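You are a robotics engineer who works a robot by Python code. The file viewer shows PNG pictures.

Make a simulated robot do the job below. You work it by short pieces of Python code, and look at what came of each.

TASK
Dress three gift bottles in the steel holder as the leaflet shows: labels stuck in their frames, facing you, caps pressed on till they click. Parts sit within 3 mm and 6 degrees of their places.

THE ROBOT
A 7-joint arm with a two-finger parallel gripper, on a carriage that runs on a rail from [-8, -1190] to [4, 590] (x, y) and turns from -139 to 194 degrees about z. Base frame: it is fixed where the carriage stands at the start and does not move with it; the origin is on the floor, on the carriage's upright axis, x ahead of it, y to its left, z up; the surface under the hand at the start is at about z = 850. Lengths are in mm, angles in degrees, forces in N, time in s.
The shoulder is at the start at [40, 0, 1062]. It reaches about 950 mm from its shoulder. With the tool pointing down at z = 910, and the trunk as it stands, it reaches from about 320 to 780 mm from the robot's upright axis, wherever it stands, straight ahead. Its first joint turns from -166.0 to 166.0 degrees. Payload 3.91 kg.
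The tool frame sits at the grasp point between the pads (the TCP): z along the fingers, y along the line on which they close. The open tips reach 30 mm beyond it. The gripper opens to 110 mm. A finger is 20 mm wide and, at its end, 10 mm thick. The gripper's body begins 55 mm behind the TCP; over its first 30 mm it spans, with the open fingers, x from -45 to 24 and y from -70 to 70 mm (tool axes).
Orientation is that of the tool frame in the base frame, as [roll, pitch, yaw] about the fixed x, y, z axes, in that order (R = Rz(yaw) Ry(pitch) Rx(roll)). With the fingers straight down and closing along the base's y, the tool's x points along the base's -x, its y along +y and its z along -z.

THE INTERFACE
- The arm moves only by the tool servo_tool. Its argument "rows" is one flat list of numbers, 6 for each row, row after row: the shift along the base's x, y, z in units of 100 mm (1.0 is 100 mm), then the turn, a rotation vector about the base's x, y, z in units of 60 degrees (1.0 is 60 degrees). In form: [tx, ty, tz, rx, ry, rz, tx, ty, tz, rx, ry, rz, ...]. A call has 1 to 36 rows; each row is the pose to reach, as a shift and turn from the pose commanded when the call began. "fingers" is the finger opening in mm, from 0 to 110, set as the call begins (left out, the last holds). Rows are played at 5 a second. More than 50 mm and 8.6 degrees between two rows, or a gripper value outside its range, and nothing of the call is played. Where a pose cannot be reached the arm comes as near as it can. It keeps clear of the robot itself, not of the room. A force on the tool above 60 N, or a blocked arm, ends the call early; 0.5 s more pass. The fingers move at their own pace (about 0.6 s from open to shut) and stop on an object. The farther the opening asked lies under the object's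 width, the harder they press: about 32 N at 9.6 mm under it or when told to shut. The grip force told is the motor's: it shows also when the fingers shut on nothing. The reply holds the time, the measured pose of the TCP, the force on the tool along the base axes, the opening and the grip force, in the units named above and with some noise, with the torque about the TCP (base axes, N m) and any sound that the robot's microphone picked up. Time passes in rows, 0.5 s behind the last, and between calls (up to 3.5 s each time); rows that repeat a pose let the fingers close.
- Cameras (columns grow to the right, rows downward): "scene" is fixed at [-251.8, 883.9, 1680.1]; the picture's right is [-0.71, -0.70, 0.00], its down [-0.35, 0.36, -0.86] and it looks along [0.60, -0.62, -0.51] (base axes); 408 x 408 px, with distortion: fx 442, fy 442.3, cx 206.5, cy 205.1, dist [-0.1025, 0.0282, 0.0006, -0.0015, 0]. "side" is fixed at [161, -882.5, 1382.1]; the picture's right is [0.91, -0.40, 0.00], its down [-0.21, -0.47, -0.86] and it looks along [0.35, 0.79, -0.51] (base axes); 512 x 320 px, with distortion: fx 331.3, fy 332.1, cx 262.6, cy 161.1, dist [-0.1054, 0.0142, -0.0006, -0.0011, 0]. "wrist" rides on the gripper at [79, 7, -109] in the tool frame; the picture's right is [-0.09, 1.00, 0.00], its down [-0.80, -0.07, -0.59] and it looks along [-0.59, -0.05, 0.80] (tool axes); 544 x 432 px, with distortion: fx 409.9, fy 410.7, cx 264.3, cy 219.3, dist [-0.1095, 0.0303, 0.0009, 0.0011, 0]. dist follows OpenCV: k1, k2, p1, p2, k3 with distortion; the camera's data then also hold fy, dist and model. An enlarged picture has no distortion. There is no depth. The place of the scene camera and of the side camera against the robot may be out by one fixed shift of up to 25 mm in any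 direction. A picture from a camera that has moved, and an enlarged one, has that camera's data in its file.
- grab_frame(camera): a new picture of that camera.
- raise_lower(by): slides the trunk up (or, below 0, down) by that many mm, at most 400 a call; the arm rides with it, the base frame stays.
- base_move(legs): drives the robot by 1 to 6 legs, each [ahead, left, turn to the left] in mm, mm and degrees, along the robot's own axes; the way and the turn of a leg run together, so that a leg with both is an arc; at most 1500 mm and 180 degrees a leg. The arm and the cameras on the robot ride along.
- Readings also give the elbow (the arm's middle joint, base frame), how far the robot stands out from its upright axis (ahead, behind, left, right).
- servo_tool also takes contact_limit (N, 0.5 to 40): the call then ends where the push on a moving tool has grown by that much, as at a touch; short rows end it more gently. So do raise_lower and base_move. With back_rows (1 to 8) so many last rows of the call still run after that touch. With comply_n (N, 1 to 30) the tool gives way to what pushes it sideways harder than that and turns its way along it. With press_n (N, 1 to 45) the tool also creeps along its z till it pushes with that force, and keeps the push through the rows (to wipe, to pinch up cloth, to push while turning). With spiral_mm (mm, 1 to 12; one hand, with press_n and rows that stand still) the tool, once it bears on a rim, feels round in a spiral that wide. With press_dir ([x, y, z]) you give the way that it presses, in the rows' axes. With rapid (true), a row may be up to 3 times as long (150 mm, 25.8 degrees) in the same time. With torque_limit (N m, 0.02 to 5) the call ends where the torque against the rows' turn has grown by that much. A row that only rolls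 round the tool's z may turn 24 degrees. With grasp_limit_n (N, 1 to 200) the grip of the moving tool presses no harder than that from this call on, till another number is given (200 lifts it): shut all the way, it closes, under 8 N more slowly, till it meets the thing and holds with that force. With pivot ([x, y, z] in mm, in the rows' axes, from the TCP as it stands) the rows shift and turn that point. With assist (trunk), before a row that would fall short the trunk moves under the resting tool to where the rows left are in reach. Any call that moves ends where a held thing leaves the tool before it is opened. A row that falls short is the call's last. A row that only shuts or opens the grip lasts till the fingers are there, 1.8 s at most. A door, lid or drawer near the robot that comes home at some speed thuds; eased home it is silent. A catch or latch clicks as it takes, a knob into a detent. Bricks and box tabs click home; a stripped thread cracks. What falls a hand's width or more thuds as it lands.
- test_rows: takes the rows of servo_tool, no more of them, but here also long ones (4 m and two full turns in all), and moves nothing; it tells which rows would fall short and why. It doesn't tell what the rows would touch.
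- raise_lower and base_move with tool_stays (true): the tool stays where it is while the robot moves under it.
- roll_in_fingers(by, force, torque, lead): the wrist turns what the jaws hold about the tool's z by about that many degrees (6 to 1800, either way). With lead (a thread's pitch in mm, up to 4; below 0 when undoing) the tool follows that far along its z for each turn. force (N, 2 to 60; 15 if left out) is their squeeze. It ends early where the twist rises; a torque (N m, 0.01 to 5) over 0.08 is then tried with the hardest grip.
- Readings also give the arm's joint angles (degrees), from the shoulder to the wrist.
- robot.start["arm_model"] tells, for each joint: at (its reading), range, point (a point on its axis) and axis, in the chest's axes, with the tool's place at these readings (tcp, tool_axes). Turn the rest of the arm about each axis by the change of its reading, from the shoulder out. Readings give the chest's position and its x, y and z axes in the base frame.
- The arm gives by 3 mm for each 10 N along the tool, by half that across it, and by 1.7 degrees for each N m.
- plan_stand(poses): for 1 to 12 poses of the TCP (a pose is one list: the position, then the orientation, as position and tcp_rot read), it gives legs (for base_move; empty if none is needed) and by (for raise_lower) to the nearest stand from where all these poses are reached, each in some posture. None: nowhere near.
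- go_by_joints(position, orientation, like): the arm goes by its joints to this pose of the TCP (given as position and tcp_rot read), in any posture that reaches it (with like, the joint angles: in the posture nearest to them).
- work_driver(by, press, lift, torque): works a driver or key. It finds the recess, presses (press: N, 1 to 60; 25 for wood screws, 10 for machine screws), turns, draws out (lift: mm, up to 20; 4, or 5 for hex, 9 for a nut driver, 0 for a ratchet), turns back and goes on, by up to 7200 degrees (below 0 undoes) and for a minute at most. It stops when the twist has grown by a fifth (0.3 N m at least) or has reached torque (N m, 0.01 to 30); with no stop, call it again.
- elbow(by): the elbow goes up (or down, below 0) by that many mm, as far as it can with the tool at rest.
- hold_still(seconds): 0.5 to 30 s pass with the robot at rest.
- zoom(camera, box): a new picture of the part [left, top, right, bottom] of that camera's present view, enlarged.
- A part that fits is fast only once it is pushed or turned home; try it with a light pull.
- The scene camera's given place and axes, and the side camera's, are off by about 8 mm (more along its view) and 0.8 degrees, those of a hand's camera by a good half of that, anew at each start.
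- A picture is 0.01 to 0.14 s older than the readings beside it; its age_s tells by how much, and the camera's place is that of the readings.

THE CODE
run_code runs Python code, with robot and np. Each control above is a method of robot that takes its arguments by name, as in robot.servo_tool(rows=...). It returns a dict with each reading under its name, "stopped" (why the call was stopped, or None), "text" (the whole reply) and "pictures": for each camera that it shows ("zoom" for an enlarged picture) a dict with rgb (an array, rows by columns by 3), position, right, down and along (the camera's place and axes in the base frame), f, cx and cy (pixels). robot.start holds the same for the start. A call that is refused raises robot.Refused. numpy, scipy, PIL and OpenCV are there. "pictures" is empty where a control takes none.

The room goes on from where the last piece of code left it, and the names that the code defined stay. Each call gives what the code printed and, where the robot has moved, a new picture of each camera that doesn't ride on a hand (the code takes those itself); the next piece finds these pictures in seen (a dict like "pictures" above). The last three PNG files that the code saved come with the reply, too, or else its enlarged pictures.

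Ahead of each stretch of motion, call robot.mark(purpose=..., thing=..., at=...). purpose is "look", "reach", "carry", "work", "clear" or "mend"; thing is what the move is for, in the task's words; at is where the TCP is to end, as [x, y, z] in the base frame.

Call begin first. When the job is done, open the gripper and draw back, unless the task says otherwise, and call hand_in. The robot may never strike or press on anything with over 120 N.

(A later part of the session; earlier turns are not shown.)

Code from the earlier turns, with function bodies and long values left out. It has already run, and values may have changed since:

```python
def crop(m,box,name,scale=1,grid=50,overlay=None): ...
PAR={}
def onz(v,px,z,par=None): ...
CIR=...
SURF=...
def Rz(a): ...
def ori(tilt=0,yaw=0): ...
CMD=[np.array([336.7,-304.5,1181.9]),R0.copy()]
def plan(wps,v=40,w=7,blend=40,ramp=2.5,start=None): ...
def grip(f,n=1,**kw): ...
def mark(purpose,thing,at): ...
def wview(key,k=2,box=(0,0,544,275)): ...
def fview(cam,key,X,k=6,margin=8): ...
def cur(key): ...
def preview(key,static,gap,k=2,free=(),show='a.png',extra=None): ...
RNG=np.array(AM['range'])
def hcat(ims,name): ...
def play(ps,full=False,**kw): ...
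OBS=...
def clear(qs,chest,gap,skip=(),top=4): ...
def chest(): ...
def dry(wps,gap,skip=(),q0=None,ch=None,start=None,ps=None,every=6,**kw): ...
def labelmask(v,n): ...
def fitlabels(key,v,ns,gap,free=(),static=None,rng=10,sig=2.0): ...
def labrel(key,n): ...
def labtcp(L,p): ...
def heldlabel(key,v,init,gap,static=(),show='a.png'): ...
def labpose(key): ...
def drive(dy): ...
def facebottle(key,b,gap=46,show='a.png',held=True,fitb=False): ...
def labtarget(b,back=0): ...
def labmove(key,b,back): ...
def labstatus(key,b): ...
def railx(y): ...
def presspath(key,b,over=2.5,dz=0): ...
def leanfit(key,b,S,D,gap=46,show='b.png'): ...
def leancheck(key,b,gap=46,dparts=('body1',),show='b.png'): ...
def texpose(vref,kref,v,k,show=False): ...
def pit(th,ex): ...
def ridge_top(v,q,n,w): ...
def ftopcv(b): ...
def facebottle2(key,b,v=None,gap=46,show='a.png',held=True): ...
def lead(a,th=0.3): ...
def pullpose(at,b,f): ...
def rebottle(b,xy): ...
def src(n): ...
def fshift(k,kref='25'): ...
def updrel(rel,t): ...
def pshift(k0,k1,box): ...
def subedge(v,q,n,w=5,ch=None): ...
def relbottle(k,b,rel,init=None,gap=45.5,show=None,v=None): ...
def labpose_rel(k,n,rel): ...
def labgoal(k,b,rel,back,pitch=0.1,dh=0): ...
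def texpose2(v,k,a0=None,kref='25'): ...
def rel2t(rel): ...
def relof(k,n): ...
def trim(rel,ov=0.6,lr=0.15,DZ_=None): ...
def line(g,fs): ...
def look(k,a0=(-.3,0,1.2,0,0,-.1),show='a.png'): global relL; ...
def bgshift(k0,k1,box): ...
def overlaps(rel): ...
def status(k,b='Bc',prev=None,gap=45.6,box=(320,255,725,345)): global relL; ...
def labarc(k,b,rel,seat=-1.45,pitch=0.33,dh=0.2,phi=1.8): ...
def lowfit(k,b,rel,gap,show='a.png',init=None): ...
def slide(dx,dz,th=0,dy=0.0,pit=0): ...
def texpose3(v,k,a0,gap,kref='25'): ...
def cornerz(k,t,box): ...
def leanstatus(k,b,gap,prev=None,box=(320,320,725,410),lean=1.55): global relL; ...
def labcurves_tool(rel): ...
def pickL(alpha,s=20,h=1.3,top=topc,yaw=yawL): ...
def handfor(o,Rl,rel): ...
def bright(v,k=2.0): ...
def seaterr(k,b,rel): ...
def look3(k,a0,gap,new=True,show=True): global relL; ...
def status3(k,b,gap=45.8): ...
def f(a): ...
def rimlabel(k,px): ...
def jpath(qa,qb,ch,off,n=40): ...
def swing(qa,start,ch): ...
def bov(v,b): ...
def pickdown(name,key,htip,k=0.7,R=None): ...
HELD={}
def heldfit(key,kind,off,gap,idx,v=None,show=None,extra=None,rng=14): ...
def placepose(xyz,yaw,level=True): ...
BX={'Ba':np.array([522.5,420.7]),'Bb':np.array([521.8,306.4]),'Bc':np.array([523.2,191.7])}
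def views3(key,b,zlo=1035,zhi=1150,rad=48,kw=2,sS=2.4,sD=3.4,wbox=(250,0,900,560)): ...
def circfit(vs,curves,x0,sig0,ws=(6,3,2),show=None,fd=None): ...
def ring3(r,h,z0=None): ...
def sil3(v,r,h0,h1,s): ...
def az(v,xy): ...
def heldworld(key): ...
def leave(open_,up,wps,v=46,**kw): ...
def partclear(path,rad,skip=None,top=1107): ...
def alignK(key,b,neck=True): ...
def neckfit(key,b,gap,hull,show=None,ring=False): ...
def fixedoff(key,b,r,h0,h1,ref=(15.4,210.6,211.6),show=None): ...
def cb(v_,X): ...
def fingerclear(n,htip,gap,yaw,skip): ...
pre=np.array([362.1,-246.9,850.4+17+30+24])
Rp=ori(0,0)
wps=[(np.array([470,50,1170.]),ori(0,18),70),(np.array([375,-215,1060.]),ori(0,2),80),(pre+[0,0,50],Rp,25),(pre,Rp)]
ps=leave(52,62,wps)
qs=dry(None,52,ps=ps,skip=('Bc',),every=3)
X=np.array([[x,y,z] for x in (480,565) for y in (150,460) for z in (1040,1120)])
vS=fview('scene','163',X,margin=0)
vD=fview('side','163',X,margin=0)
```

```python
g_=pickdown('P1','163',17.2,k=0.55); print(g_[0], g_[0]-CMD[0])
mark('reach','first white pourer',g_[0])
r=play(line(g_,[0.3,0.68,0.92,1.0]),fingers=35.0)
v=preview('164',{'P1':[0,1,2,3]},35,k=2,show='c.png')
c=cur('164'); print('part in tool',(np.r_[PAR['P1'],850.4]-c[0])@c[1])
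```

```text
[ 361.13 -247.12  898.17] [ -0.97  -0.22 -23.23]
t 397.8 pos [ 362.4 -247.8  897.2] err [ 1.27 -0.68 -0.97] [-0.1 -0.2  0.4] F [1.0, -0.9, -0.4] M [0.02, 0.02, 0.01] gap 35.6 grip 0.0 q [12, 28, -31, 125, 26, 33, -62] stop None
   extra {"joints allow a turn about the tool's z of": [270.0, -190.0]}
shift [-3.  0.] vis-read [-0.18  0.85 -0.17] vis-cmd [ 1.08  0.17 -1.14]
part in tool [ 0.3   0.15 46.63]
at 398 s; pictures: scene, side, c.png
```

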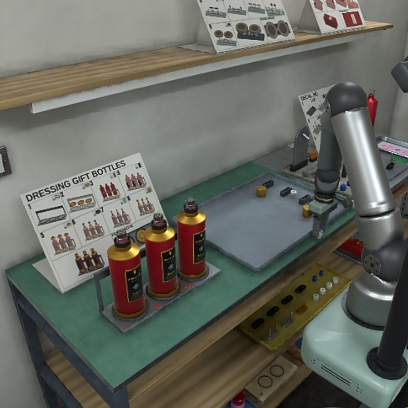

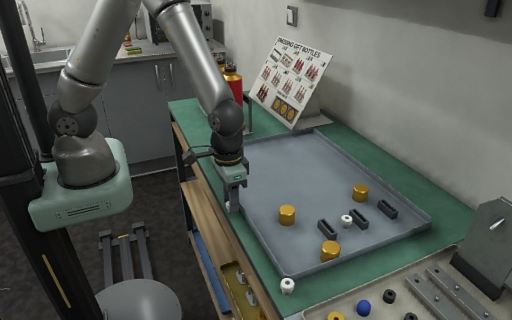

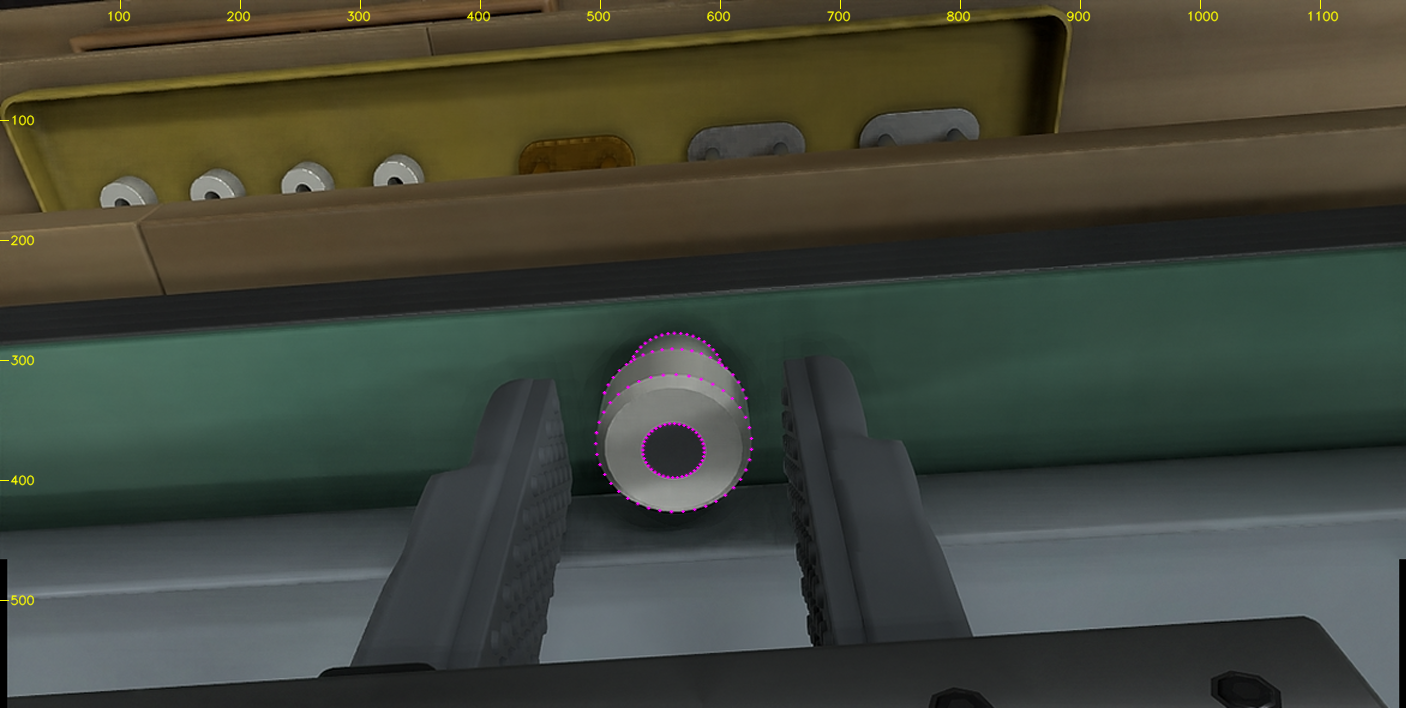

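```python
r=grip(21.3,2)
OBS.pop('P1',None)
v=wview('165',2)
heldfit('165','P',[0.3,0,46.6],24.5,[0,1,2,3],v=v,show='a.png',rng=6)
print(heldworld('165'))
tgt=placepose([BX['Ba'][0]+0.1,BX['Ba'][1]+0.1,1110.5],20); p0=CMD[0].copy(); R_=CMD[1].copy()
wps=[(p0+[0,2,55],R_,25),(np.array([410,-40,1150.]),ori(0,6),120),(np.array([440,300,1190.]),ori(0,17),90),(tgt[0]+[0,0,26],tgt[1],18),tgt]
ps=plan(wps,v=47,w=8,ramp=3)
qs=dry(None,25,ps=ps,every=3)
path=[p+R@HELD['o'] for p,R in ps]
for p in path: print(np.round(p,1))
print(partclear(np.array(path),12.5), partclear(np.array(path[:-3]),12.5))
```

```text
t 399.1 pos [ 362.1 -247.7  896.6] err [ 0.97 -0.58 -1.57] [-0.1 -0.2  0.4] F [0.3, 0.6, 0.0] M [0.01, -0.02, 0.01] gap 24.1 grip 8.0 q [12, 28, -31, 125, 26, 33, -62] stop None
   extra {'mean force': [0.03, 0.06, -0.19], "joints allow a turn about the tool's z of": [270.0, -190.0]}
Ph165 in tool [ 0.35 -0.05 47.28] tilt in tool (deg) [-0.06 -0.  ] world [ 361.54 -247.44  850.24   -0.08   -0.15]
[ 361.54 -247.44  850.24]
rows 21 maxerr 0.0 max dq [ 7.  8.  4. 13.  5.  5.  9.] margin 22.0
    [ 11  26 -32 125  24  34 -60] [ 232  -53 1388]
    [ -3  13 -39 124  11  46 -44] [ 157  -14 1426]
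    [-18   0 -34 120   0  60 -20] [  77   -8 1442]
    [-27  -3 -23 112  -1  70  -4] [  64   -2 1443]
    [-36   4 -14 102   1  74   9] [  95   31 1439]
    [-42  16  -9  84   2  80  16] [ 151   96 1416]
    [-44  39  -7  48   4  93  19] [ 239  185 1333]
    [-44  41  -7  49   4  90  19] [ 245  192 1324]
  clear [('trayF', (14, 0, 'hand')), ('bench', (22, 0, 'hand')), ('Ba', (22, 20, 'hand')), ('Bb', (59, 16, 'hand'))]
[ 360.8 -246.9  858.6]
[ 360.8 -246.   881.9]
[ 363.8 -232.5  917.4]
[ 371.6 -199.7  949.5]
[ 379.5 -166.6  981.3]
[ 387.4 -133.5 1013.1]
[ 395.1  -99.3 1043.7]
[ 402.4  -61.5 1069.8]
[ 408.8  -20.4 1090.7]
[ 414.5   23.2 1105.9]
[ 419.2   68.5 1115.3]
[ 423.3  114.6 1120.9]
[ 427.4  160.6 1126.3]
[ 431.5  206.7 1131.8]
[ 437.7  252.6 1136.5]
[ 449.9  297.4 1139.5]
[ 469.   339.8 1140.3]
[ 494.7  378.6 1138.6]
[ 516.9  410.3 1136.3]
[ 523.5  419.8 1118.3]
[ 523.5  419.8 1110.5]
{'Ba': 3.5, 'Bb': 43.8, 'Bc': 63.8} {'Ba': 35.8, 'Bb': 43.8, 'Bc': 63.8}
at 399 s; pictures: scene, side, a.png
```

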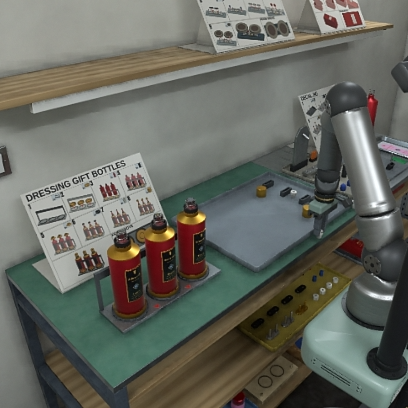

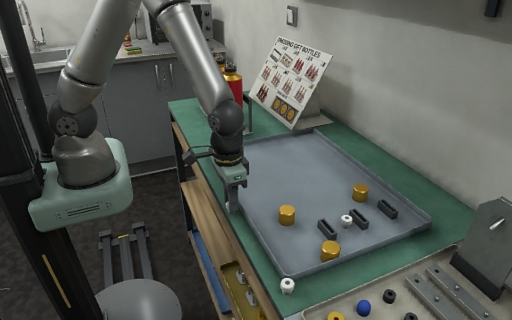

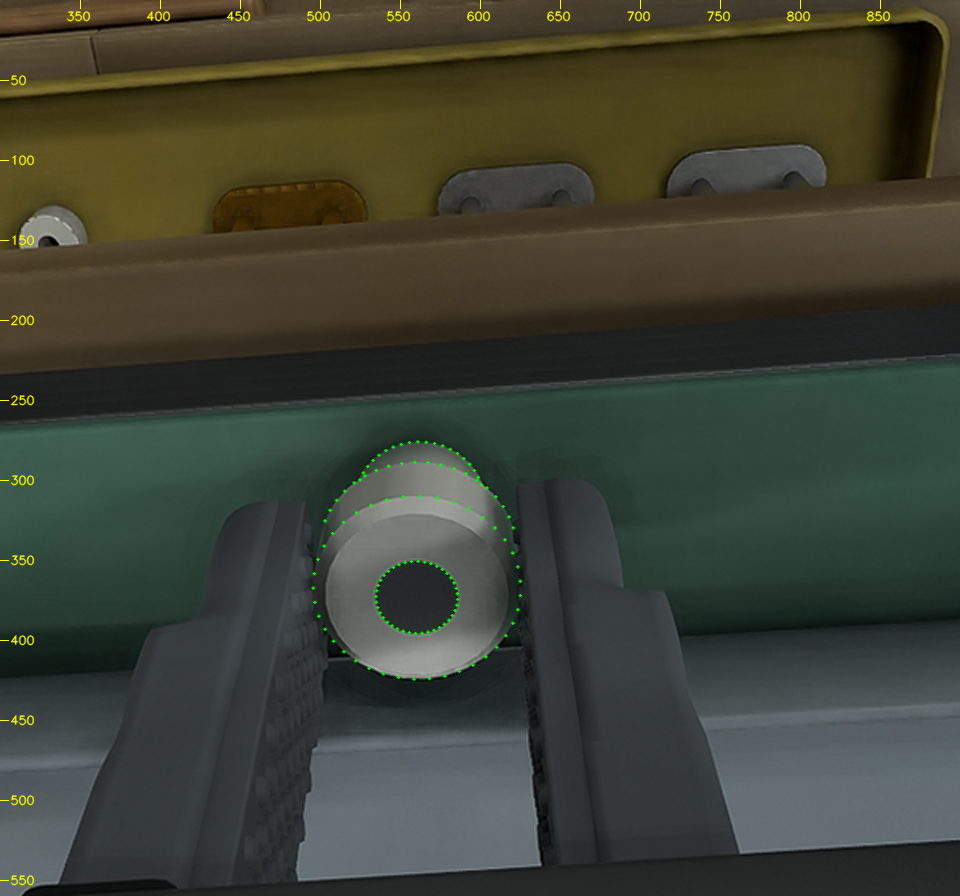

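```python
mark('carry','first white pourer into the far bottle',tgt[0]-[0,0,19.5])
r=play(ps)
v,vS,vD=views3('166','Ba',zlo=1060,zhi=1150,rad=32,sS=3.2,sD=4.4)
heldfit('166','P',HELD['o'],24.3,[0,1,2,3],v=v,rng=6)
print(neckfit('166','Ba',24.3,(12.6,0,26.5),show='c.png',ring=True))
```

```text
t 403.8 pos [ 522.1  420.2 1158.1] err [-1.66  0.25  0.32] [0.1  0.31 0.1 ] F [-0.2, 0.1, -1.0] M [0.03, -0.03, 0.01] gap 24.1 grip 8.0 q [-43, 41, -7, 49, 5, 90, 19] stop None
   extra {"joints allow a turn about the tool's z of": [170.0, -200.0]}
Ph166 in tool [ 0.31 -0.05 47.3 ] tilt in tool (deg) [-0.17 -0.03] world [ 522.42  419.77 1110.34    0.08    0.41]
held [ 522.42  419.77 1110.34] collar [523.46 420.72   0.  ] 0.05 ring [523.61 420.36] 0.23 held-collar [-1.05 -0.95] held-ring [-1.19 -0.59]
(array([ 522.42,  419.77, 1110.34]), array([523.46, 420.72,   0.  ]), array([523.61, 420.36]))
at 404 s; pictures: scene, side, b.png, a.png, c.png
```

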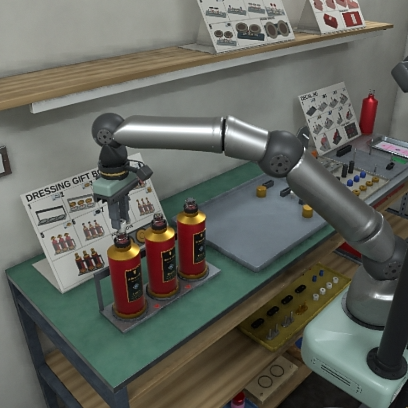

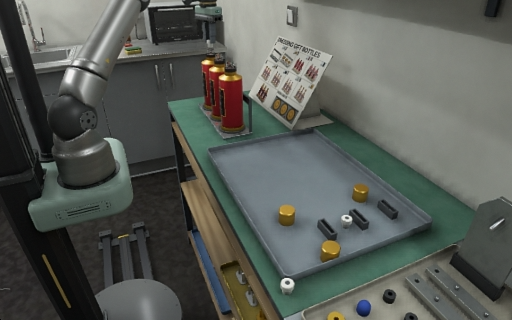

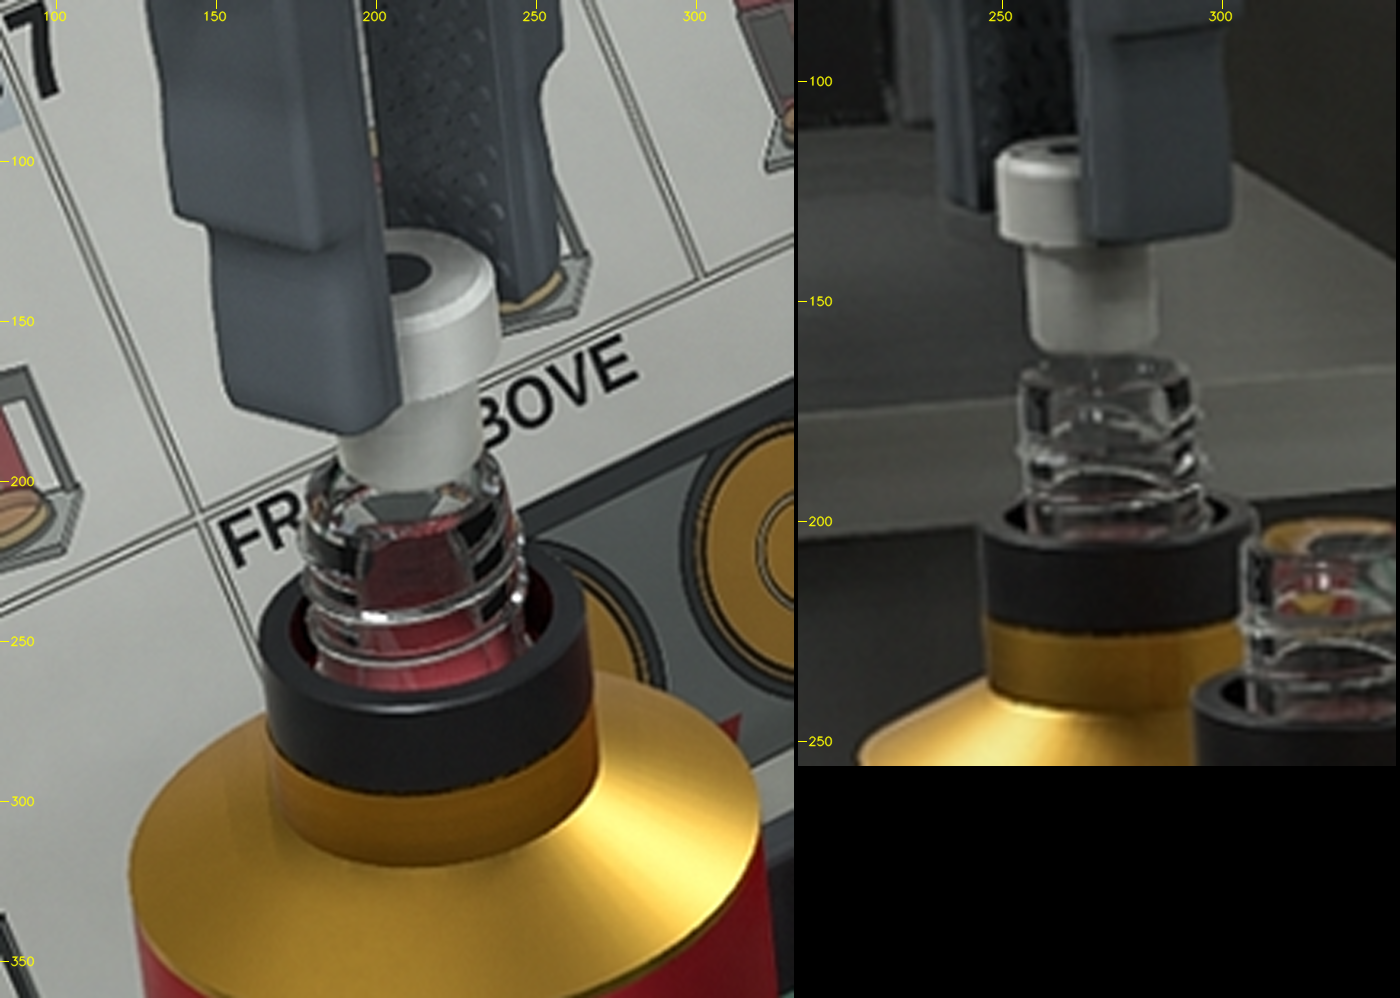

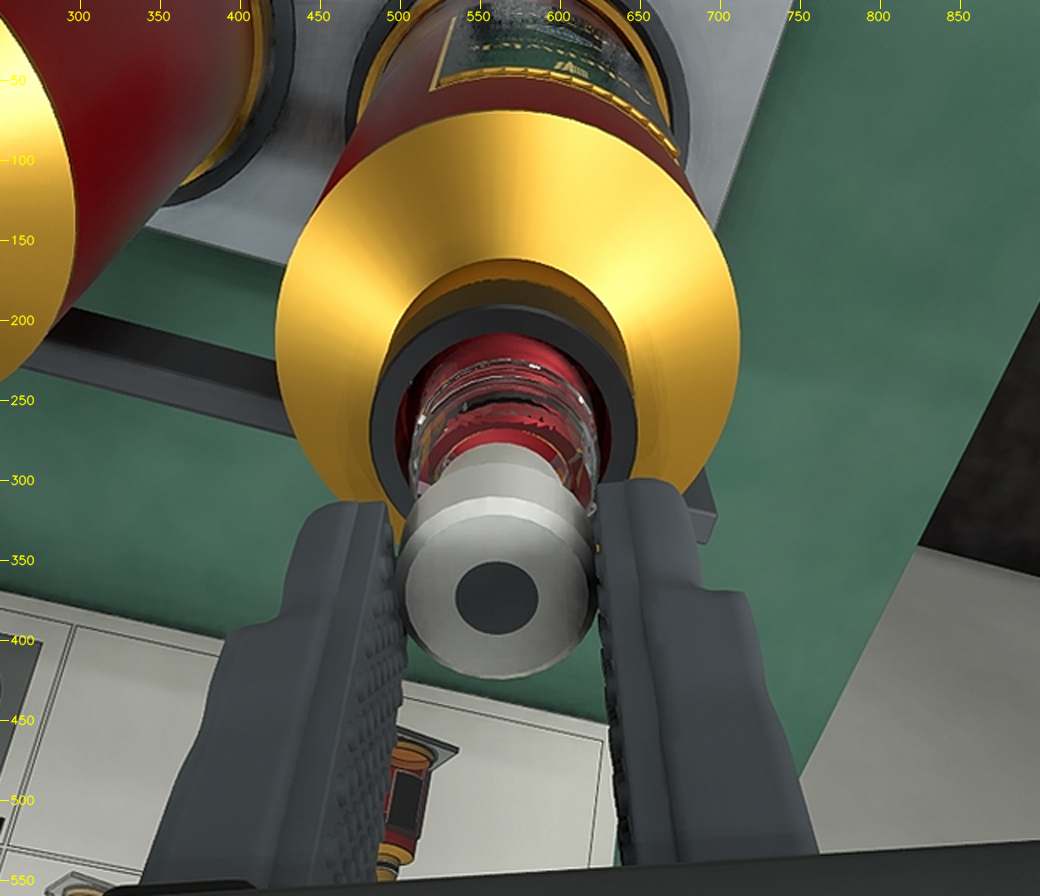

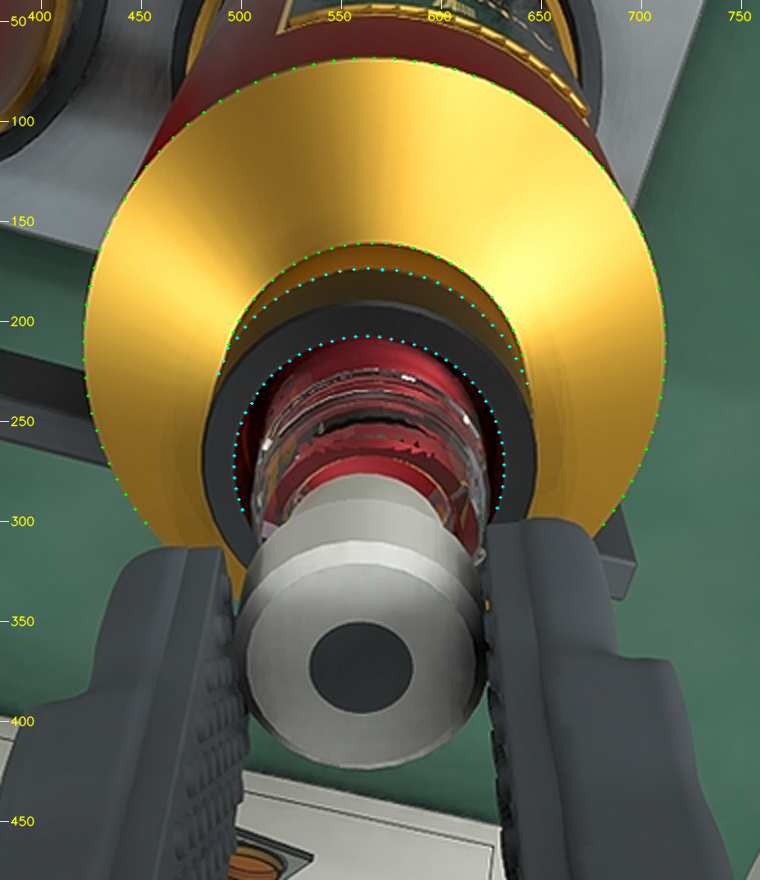

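```python
p0=CMD[0].copy(); R_=CMD[1].copy(); d=np.array([0.7,0.6])
r=play([(p0+np.r_[d,-1.2],R_),(p0+np.r_[d,-2.4],R_)])
v,vS,vD=views3('167','Ba',zlo=1060,zhi=1150,rad=32,sS=3.2,sD=4.4)
print(neckfit('167','Ba',24.3,(12.6,0,26.5),ring=True))
```

```text
t 404.5 pos [ 523.5  421.2 1154.5] err [-0.96  0.65 -0.88] [ 0.04  0.19 -0.  ] F [-0.1, 0.2, -0.2] M [0.0, 0.01, 0.01] gap 24.1 grip 8.5 q [-43, 41, -7, 49, 5, 90, 19] stop None
   extra {"joints allow a turn about the tool's z of": [170.0, -200.0]}
held [ 523.81  420.74 1107.42] collar [523.96 420.7    1.34] 0.07 ring [524.06 420.34] 0.23 held-collar [-0.15  0.04] held-ring [-0.25  0.4 ]
(array([ 523.81,  420.74, 1107.42]), array([523.96, 420.7 ,   1.34]), array([524.06, 420.34]))
at 405 s; pictures: scene, side, b.png, a.png
```

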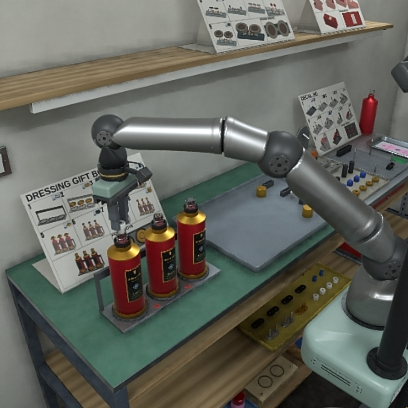

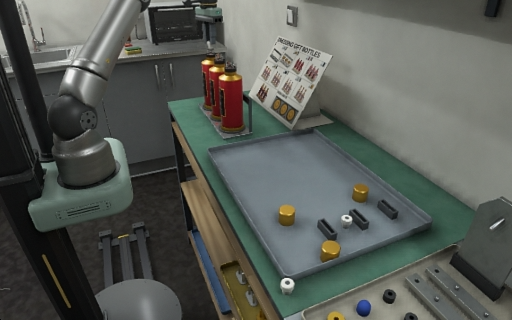

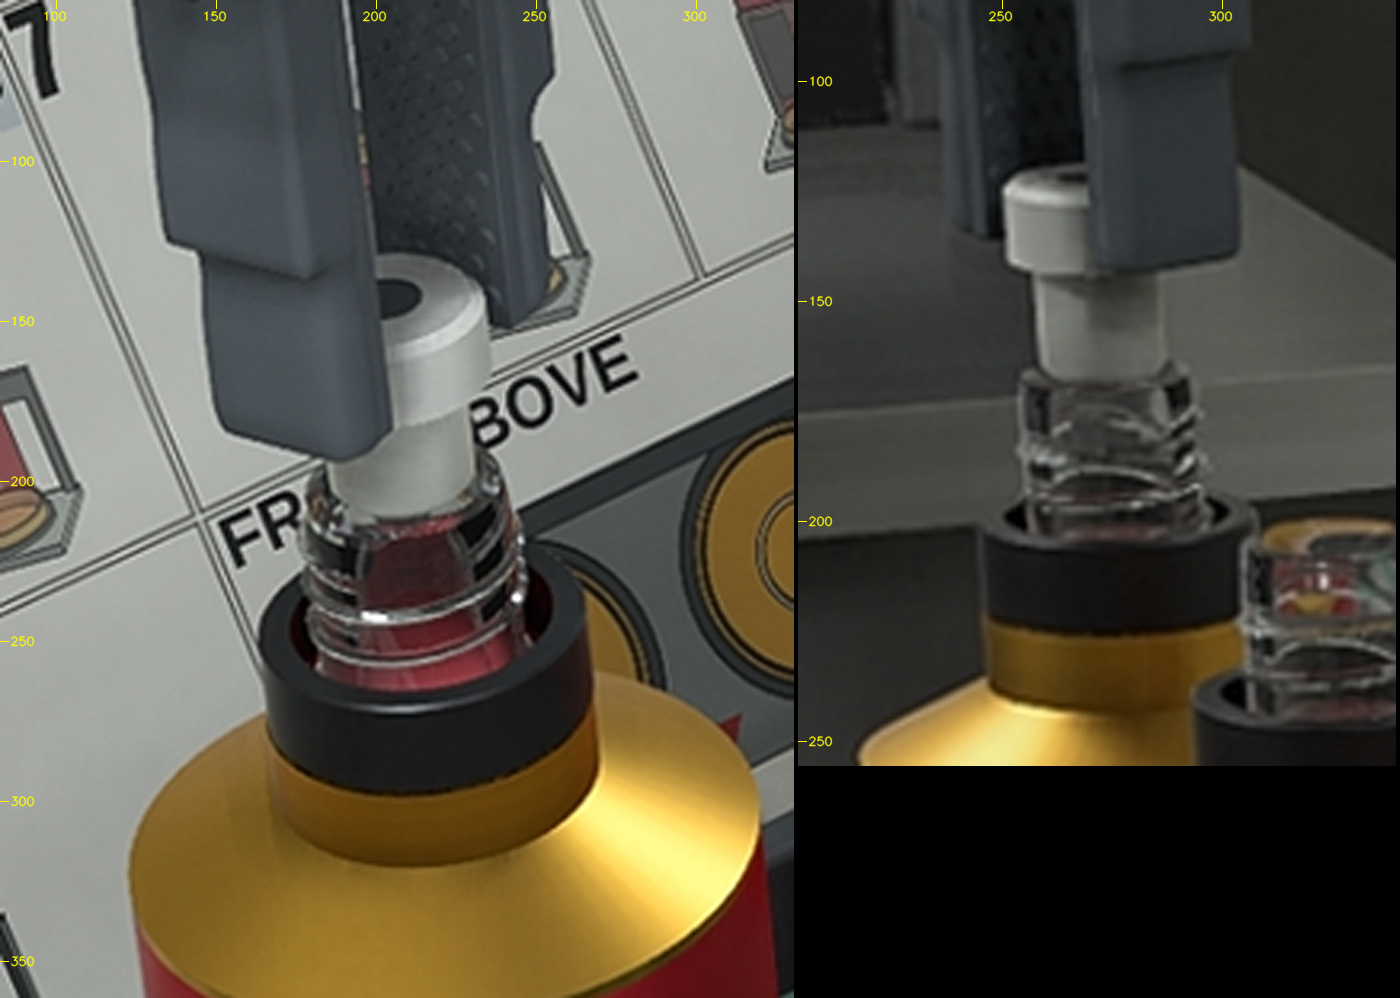

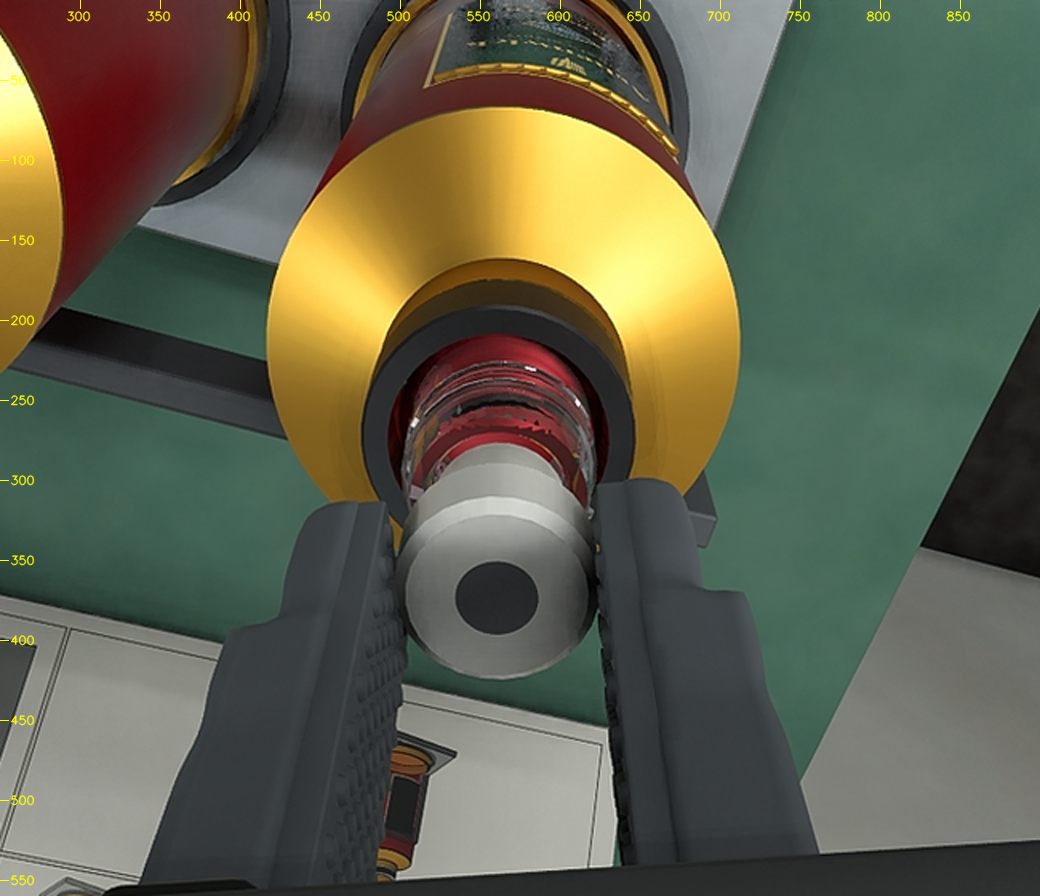

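```python
p0=CMD[0].copy(); R_=CMD[1].copy()
r=play([(p0+[-0.1*min(z,4)/4,-0.1*min(z,4)/4,-z],R_) for z in (2.5,6.5,10.5,14,16.3,17.8)],contact_limit=3.0)
v,vS,vD=views3('168','Ba',zlo=1060,zhi=1150,rad=32,sS=3.2,sD=4.4)
print(neckfit('168','Ba',24.3,(12.6,0,26.5),ring=True))
```

```text
t 406.0 pos [ 524.7  420.2 1137.5] err [ 0.34 -0.25 -0.08] [0.04 0.19 0.1 ] F [-0.7, -0.3, 1.1] M [0.0, -0.02, -0.01] gap 24.1 grip 7.6 q [-43, 41, -7, 52, 5, 87, 18] stop None
   extra {"joints allow a turn about the tool's z of": [170.0, -200.0]}
held [ 524.08  420.04 1090.21] collar [524.06 419.78  -0.51] 0.08 ring [524.16 419.45] 0.24 held-collar [0.02 0.26] held-ring [-0.08  0.58]
(array([ 524.08,  420.04, 1090.21]), array([524.06, 419.78,  -0.51]), array([524.16, 419.45]))
at 406 s; pictures: scene, side, b.png, a.png
```

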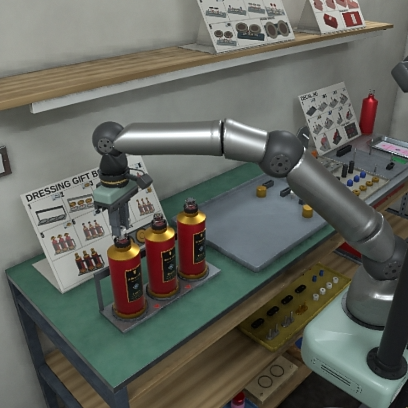

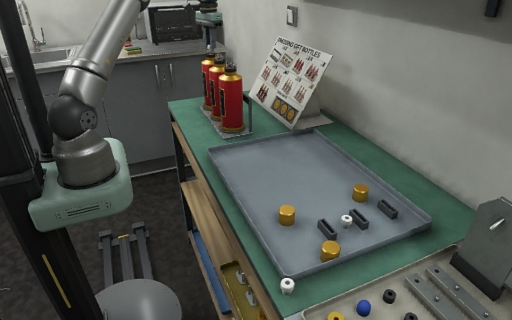

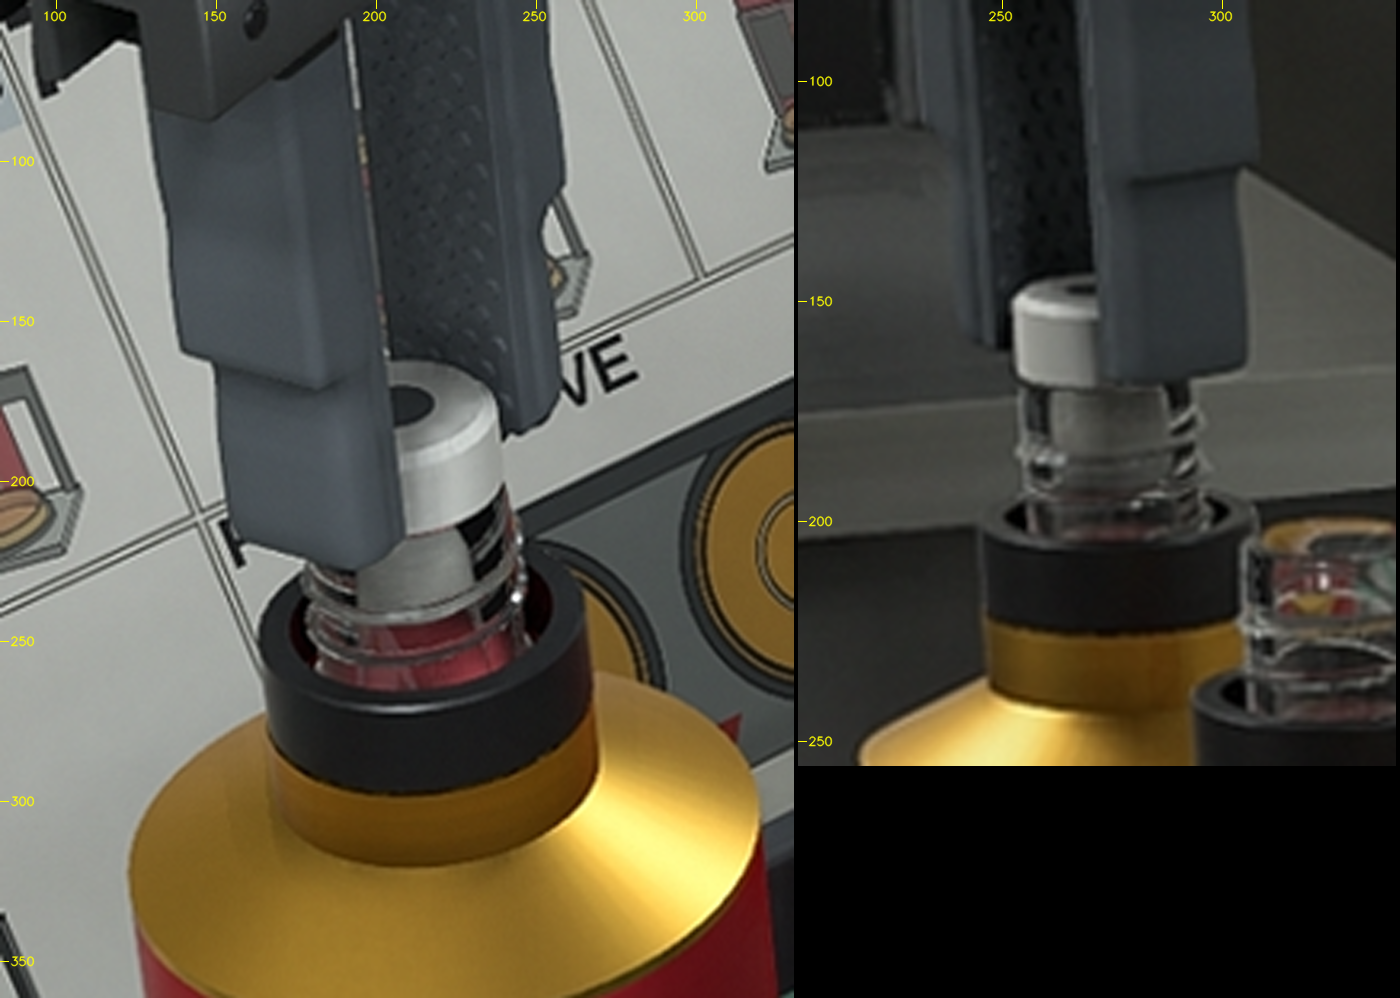

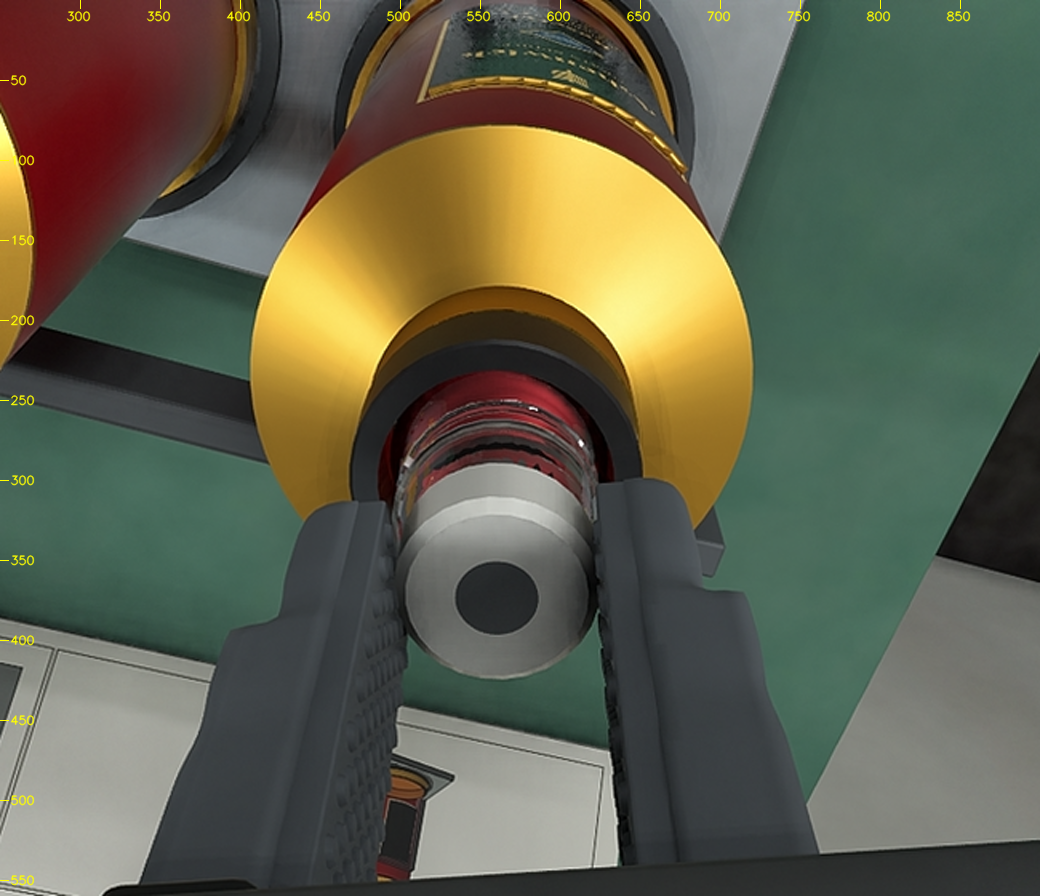

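```python
def cylobs(c,r,z0,z1):
    c=np.array(c[:2],float)
    def f(Q):
        dr=np.linalg.norm(Q[:,:2]-c,axis=1)-r; dz=np.maximum(Q[:,2]-z1,z0-Q[:,2])
        return np.where((dr<0)&(dz<0),np.maximum(dr,dz),np.hypot(np.maximum(dr,0),np.maximum(dz,0)))
    return f
for b in BX: OBS['T'+b]=cylobs(BX[b],20.5,1070,1121)
pre=np.array([377.5,-516.3,850.4+17+30+24]); Rp=ori(0,45)
wps=[(np.array([455,300,1188.]),ori(0,21),70),(np.array([425,-60,1160.]),ori(0,30),150),(np.array([383,-480,1060.]),ori(0,43),80),(pre+[0,0,50],Rp,25),(pre,Rp)]
ps=leave(36,42,wps,v=47)
qs=dry(None,36,ps=ps,skip=('Ba','TBa'),every=3)
for p,R_ in ps: print(np.round(p,1))
print(clear(qs[3:],chest(),36,top=6))
qs2=dry([(pre-[0,0,24],Rp)],36,q0=qs[-1],start=(pre,Rp),skip=('P2','bench'))
print(RNG)
```

```text
rows 28 maxerr 0.0 max dq [ 6.  8.  4. 13.  3.  5. 10.] margin 22.8
    [-44  41  -7  52   4  87  19] [ 244  192 1325]
    [-43  35  -7  56   4  89  17] [ 225  170 1352]
    [-40  14  -9  87   2  79   9] [ 145   82 1421]
    [-31   4 -14 102   1  75  -9] [  99   27 1439]
    [-22  -1 -23 109   0  72 -30] [  75    1 1443]
    [-11   3 -34 109   2  69 -56] [  95   -8 1440]
    [  4  15 -40 102  10  66 -84] [ 163  -30 1423]
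    [  23   30  -38   88   19   69 -106] [ 229 -102 1378]
    [  36   45  -34   77   25   66 -117] [ 262 -186 1310]
    [  38   50  -32   78   28   59 -120] [ 275 -206 1281]
    [  38   50  -32   78   28   59 -120] [ 275 -206 1281]
  clear [('P2', (17, 27, 'hand')), ('trayF', (23, 27, 'hand')), ('next', (34, 27, 'hand')), ('TBb', (36, 4, 'hand'))]
[ 524.4  420.5 1137.6]
[ 524.4  420.5 1145.3]
[ 524.3  420.3 1168.3]
[ 508.4  392.7 1181.5]
[ 485.6  352.8 1184.3]
[ 466.7  310.9 1185.6]
[ 454.3  266.5 1184.8]
[ 448.4  221.  1181.9]
[ 444.6  175.2 1178.3]
[ 440.8  129.4 1174.7]
[ 437.    83.6 1171.1]
[ 433.1   37.9 1166.9]
[ 429.1   -7.7 1161.6]
[ 425.   -53.1 1155.2]
[ 420.8  -98.4 1147.7]
[ 416.5 -143.5 1139.1]
[ 412.2 -188.3 1129.4]
[ 407.7 -232.9 1118.8]
[ 403.2 -277.5 1108.2]
[ 398.8 -322.1 1097.6]
[ 394.3 -366.8 1087. ]
[ 389.9 -411.3 1076.2]
[ 385.4 -454.1 1060. ]
[ 381.4 -489.4 1031.2]
[ 378.6 -508.7  989.6]
[ 377.5 -516.2  952.1]
[ 377.5 -516.3  929.1]
[ 377.5 -516.3  921.4]
[('P2', (17, 24, 'hand')), ('trayF', (23, 24, 'hand')), ('TBa', (30, 0, 'hand')), ('next', (34, 24, 'hand')), ('TBb', (36, 1, 'hand')), ('bench', (37, 24, 'hand'))]
rows 3 maxerr 0.0 max dq [0. 1. 0. 0. 1. 1. 0.] margin 51.6
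    [  38   51  -32   78   28   59 -120] [ 275 -207 1279]
    [  38   52  -31   79   29   57 -120] [ 279 -211 1270]
  clear [('trayF', (14, 2, 'hand')), ('next', (30, 2, 'hand')), ('C2', (83, 2, 'hand')), ('stand1', (146, 2, 'hand'))]
[[-164.  164.]
 [ -84.  118.]
 [-147.  147.]
 [   2.  147.]
 [-164.  164.]
 [-115.  115.]
 [-172.  172.]]
at 406 s; pictures: none, as the robot has not moved
```

```python
mark('reach','second white pourer',pre)
r=play(ps,fingers=36.0)
v=preview('169',{'P2':[0,1,2,3]},36,k=2)
X=np.array([[x,y,z] for x in (480,565) for y in (150,460) for z in (1040,1125)])
vS=fview('scene','169',X,margin=0)
crop(vS,cb(vS,X),'b.png',1.6,50)
```

```text
t 412.3 pos [ 377.3 -514.9  920.4] err [-0.2  1.4 -1. ] [ 0.28 -0.14  0.1 ] F [-0.2, 0.1, 0.8] M [0.03, 0.0, 0.01] gap 36.0 grip 0.1 q [39, 50, -32, 78, 28, 59, -120] stop None
   extra {"joints allow a turn about the tool's z of": [310.0, -100.0]}
shift [-1.  3.] vis-read [-0.23 -1.02 -0.1 ] vis-cmd [-0.43  0.38 -1.1 ]
at 412 s; pictures: scene, side, a.png, b.png
```

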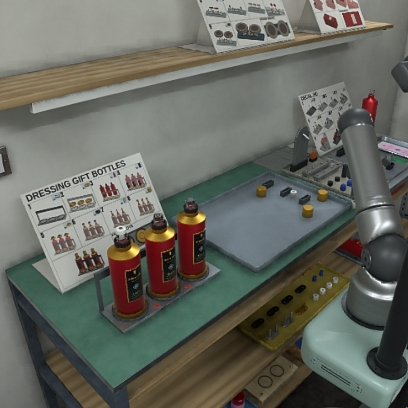

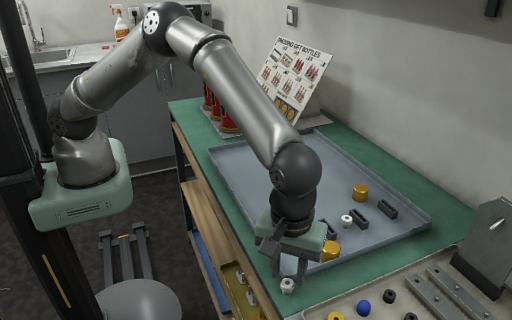

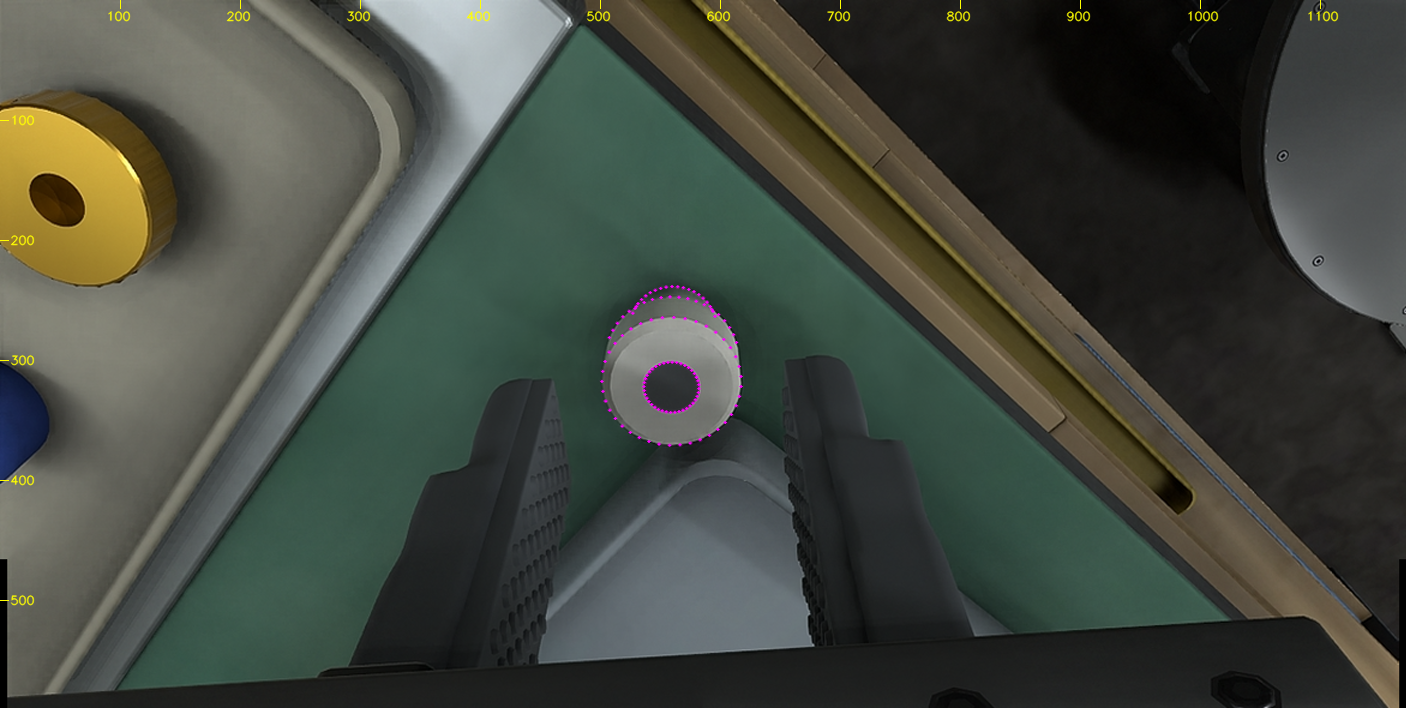

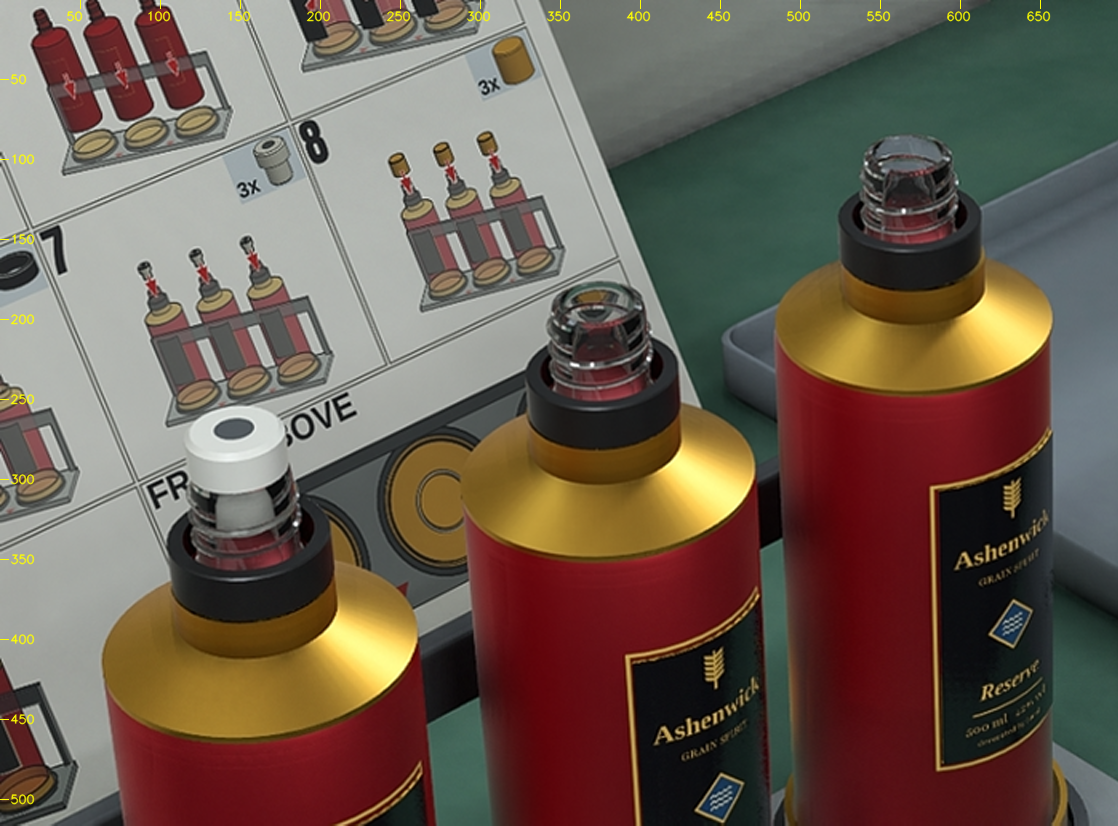

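```python
c=cur('169')
for px in [(603,383),(565,395),(650,398),(470,475),(560,385),(655,385)]:
    W=onz(v,np.array([px],float),874) if True else None
    W=np.array(W).reshape(-1)[:3]
    print(px,np.round(W,1),'tool',np.round((W-np.r_[PAR['P2'],874])@c[1],1))
```

```text
(603, 383) [ 383.8 -498.1  874. ] tool [-17.3   8.4   0.1]
(565, 395) [ 391.9 -502.7  874. ] tool [-19.8  -0.6   0.1]
(650, 398) [ 379.8 -487.1  874. ] tool [-22.2  19.    0.1]
(470, 475) [ 424.7 -505.9  874. ] tool [-40.7 -26.2   0.1]
(560, 385) [ 390.6 -505.3  874. ] tool [-17.   -1.5   0.1]
(655, 385) [ 376.5 -488.6  874. ] tool [-18.9  20.2   0.1]
at 412 s; pictures: none, as the robot has not moved
```

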